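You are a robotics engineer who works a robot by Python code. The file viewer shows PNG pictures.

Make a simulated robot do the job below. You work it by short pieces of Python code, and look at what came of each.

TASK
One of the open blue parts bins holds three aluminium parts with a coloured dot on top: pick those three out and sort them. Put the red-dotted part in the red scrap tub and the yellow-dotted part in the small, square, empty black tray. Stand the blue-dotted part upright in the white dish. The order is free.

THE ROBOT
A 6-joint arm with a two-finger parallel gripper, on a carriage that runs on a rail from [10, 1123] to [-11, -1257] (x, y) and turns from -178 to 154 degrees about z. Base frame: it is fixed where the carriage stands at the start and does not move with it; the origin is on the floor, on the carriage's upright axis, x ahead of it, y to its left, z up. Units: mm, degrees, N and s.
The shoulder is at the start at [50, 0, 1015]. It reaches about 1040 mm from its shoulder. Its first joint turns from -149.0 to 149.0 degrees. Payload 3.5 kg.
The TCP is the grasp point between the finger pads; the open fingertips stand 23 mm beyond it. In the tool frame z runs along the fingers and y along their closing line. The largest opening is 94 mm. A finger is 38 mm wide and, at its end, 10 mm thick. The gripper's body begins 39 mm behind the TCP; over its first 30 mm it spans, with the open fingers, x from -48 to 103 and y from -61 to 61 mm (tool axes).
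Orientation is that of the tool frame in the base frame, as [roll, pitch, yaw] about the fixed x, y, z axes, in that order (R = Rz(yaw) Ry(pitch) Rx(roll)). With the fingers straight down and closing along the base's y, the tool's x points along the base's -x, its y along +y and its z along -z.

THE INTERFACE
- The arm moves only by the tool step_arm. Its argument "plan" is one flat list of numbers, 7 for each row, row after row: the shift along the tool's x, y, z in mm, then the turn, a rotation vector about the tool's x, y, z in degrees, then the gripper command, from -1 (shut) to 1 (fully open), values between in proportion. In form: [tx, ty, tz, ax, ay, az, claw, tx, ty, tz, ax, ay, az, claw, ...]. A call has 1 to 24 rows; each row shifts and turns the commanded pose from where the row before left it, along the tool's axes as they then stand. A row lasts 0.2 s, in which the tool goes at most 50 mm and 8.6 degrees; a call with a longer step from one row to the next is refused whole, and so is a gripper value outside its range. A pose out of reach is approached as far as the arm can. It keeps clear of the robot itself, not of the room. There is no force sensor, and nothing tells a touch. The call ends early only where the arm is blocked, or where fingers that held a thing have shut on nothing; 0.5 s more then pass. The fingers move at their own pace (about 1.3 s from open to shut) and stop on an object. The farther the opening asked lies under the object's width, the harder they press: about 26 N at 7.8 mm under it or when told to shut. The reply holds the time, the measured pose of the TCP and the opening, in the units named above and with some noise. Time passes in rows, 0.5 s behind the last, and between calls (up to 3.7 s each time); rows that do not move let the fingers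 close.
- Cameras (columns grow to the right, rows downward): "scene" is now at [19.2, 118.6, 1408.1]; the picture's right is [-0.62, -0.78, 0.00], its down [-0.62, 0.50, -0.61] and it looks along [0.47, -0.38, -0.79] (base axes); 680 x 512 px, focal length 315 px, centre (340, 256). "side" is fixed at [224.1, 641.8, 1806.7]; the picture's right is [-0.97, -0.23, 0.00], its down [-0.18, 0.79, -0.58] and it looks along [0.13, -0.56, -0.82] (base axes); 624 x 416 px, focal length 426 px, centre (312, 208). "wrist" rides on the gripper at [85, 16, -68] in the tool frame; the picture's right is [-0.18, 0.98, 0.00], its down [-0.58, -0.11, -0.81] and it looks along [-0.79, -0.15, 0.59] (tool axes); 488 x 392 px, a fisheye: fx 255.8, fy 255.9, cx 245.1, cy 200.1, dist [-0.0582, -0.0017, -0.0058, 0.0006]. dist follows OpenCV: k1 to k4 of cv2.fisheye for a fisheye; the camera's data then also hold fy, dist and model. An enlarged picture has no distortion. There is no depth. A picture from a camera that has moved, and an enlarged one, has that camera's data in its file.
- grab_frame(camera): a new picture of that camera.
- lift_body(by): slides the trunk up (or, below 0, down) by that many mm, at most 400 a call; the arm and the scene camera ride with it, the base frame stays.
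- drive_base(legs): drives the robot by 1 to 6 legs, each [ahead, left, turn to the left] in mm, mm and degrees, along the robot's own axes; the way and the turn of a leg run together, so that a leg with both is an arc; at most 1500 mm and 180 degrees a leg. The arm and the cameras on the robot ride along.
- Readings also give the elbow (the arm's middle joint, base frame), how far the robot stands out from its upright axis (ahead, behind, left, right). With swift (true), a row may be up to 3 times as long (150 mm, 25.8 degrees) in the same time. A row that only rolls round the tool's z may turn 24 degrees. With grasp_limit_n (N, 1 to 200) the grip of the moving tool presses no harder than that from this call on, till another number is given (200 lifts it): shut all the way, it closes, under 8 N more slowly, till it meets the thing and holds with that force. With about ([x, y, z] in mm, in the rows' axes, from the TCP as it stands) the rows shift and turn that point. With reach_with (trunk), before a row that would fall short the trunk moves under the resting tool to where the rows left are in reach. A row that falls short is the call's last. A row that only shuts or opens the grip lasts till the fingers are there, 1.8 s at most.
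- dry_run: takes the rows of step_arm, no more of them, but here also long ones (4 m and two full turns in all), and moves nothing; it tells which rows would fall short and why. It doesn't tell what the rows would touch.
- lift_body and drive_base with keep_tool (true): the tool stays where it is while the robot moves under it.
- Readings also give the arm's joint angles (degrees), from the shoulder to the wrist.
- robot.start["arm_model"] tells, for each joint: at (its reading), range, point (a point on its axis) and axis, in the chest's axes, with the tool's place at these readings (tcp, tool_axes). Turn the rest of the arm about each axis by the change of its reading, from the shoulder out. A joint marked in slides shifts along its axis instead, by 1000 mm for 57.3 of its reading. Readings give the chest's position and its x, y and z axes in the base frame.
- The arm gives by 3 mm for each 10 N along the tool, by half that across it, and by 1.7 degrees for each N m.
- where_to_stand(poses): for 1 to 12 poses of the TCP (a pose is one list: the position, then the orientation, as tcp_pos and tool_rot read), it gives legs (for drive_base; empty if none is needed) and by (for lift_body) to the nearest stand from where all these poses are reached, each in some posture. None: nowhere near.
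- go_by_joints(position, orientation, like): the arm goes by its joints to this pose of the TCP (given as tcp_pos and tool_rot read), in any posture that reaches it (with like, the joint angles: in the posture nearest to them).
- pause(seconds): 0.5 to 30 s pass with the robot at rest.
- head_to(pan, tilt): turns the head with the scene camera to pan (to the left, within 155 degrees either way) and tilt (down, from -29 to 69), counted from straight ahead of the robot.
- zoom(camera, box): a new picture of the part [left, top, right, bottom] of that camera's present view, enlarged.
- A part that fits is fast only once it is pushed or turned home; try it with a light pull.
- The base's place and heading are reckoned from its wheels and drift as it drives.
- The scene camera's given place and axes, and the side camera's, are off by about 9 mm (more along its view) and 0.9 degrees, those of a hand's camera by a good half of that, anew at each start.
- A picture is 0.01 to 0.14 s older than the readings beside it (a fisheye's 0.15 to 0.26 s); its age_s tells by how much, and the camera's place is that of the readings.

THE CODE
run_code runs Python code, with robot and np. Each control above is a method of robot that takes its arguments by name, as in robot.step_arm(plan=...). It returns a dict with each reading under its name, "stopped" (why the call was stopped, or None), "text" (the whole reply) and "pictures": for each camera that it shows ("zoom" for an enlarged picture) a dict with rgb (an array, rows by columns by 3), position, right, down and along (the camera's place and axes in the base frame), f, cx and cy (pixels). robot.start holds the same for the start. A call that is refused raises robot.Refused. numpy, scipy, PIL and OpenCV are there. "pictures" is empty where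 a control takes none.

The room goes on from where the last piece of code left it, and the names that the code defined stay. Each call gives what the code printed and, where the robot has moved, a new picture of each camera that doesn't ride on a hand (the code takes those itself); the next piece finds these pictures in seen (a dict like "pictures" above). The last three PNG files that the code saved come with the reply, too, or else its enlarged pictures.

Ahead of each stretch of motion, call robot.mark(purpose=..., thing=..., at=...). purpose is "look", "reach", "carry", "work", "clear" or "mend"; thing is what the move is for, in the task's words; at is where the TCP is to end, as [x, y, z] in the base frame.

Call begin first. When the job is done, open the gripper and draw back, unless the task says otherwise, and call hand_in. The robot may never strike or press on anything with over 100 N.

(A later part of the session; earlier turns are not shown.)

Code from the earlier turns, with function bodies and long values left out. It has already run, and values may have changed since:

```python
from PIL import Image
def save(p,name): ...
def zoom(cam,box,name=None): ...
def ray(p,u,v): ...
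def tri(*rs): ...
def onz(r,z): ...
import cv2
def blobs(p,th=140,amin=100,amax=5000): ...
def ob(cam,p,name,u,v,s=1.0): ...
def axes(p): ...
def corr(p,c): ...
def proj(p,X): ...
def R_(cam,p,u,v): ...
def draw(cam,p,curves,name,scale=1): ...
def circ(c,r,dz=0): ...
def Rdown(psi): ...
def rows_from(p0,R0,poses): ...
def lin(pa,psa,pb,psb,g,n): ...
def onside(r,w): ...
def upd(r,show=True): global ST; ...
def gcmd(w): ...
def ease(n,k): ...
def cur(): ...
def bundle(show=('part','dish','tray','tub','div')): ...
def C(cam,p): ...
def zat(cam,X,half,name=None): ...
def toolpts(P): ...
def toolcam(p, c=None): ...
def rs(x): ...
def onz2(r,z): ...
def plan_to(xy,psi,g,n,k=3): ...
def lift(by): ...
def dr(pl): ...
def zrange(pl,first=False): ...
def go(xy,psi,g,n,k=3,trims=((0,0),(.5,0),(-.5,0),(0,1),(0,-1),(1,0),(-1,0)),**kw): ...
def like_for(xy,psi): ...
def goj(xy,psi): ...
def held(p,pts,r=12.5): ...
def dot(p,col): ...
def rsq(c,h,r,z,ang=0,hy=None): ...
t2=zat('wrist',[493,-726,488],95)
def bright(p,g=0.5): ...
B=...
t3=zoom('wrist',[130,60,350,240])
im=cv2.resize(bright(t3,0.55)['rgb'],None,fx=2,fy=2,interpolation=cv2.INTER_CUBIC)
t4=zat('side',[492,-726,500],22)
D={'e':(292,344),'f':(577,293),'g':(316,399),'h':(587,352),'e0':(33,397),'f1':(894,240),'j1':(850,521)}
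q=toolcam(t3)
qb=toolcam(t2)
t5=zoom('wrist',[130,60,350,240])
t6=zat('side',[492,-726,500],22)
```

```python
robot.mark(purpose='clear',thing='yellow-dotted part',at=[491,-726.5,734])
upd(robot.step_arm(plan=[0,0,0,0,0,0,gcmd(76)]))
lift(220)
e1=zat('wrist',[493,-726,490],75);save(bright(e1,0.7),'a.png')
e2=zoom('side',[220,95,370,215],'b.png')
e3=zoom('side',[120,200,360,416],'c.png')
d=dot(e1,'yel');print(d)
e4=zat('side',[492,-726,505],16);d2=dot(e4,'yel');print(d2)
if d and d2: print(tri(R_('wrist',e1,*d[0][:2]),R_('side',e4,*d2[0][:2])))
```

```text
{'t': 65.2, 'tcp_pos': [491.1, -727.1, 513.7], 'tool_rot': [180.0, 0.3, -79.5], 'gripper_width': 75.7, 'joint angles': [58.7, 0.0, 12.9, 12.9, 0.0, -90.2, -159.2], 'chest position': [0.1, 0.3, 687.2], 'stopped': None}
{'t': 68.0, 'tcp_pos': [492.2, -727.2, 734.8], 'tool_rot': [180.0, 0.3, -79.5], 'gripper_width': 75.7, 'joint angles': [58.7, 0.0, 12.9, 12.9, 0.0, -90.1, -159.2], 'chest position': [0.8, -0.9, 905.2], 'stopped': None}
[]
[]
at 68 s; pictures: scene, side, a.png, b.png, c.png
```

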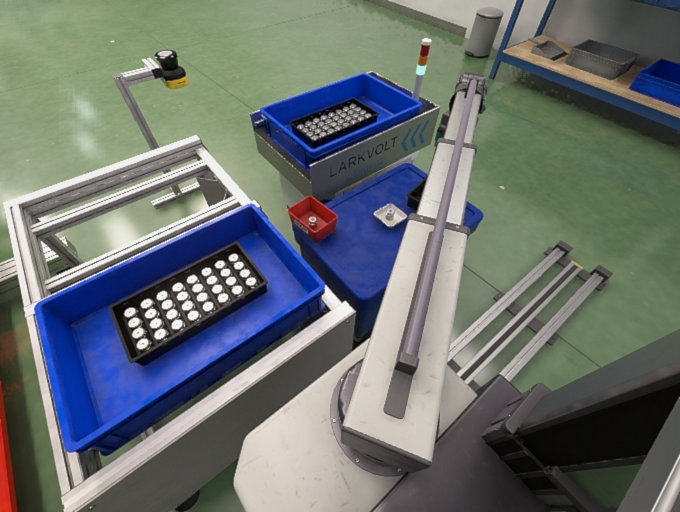

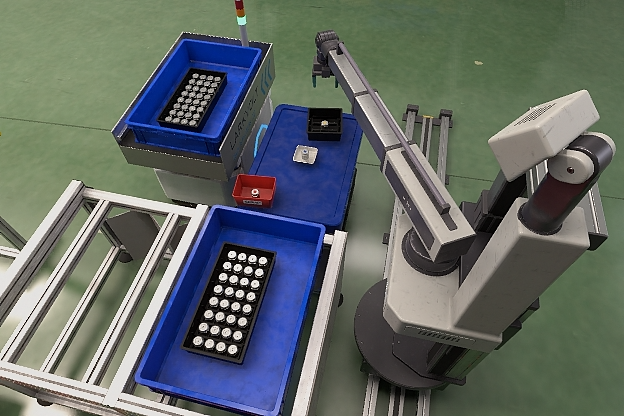

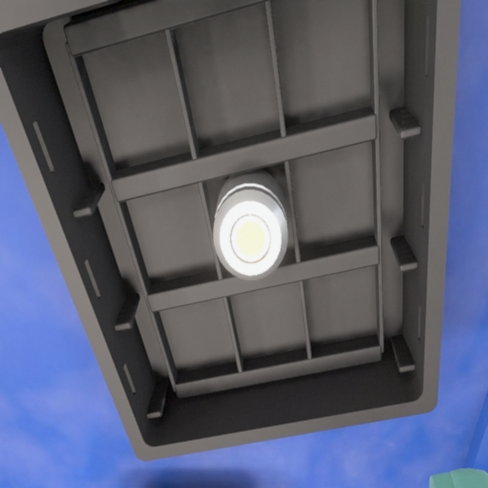

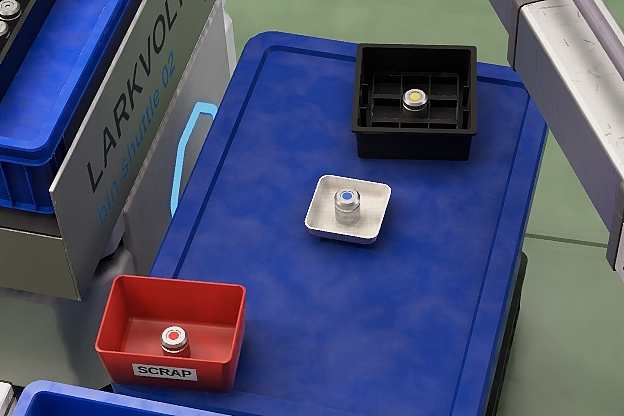

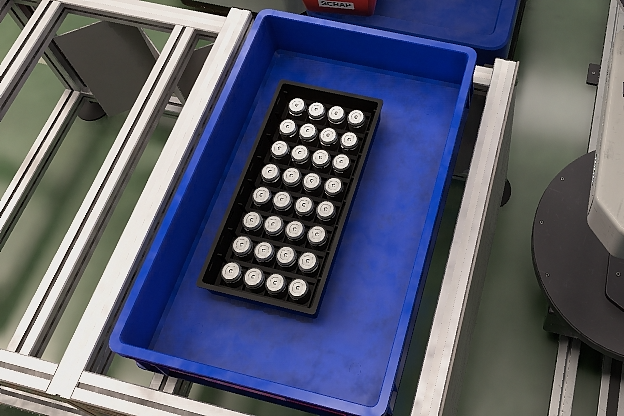

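Request:
hand_in()

```text
Handed in.
```

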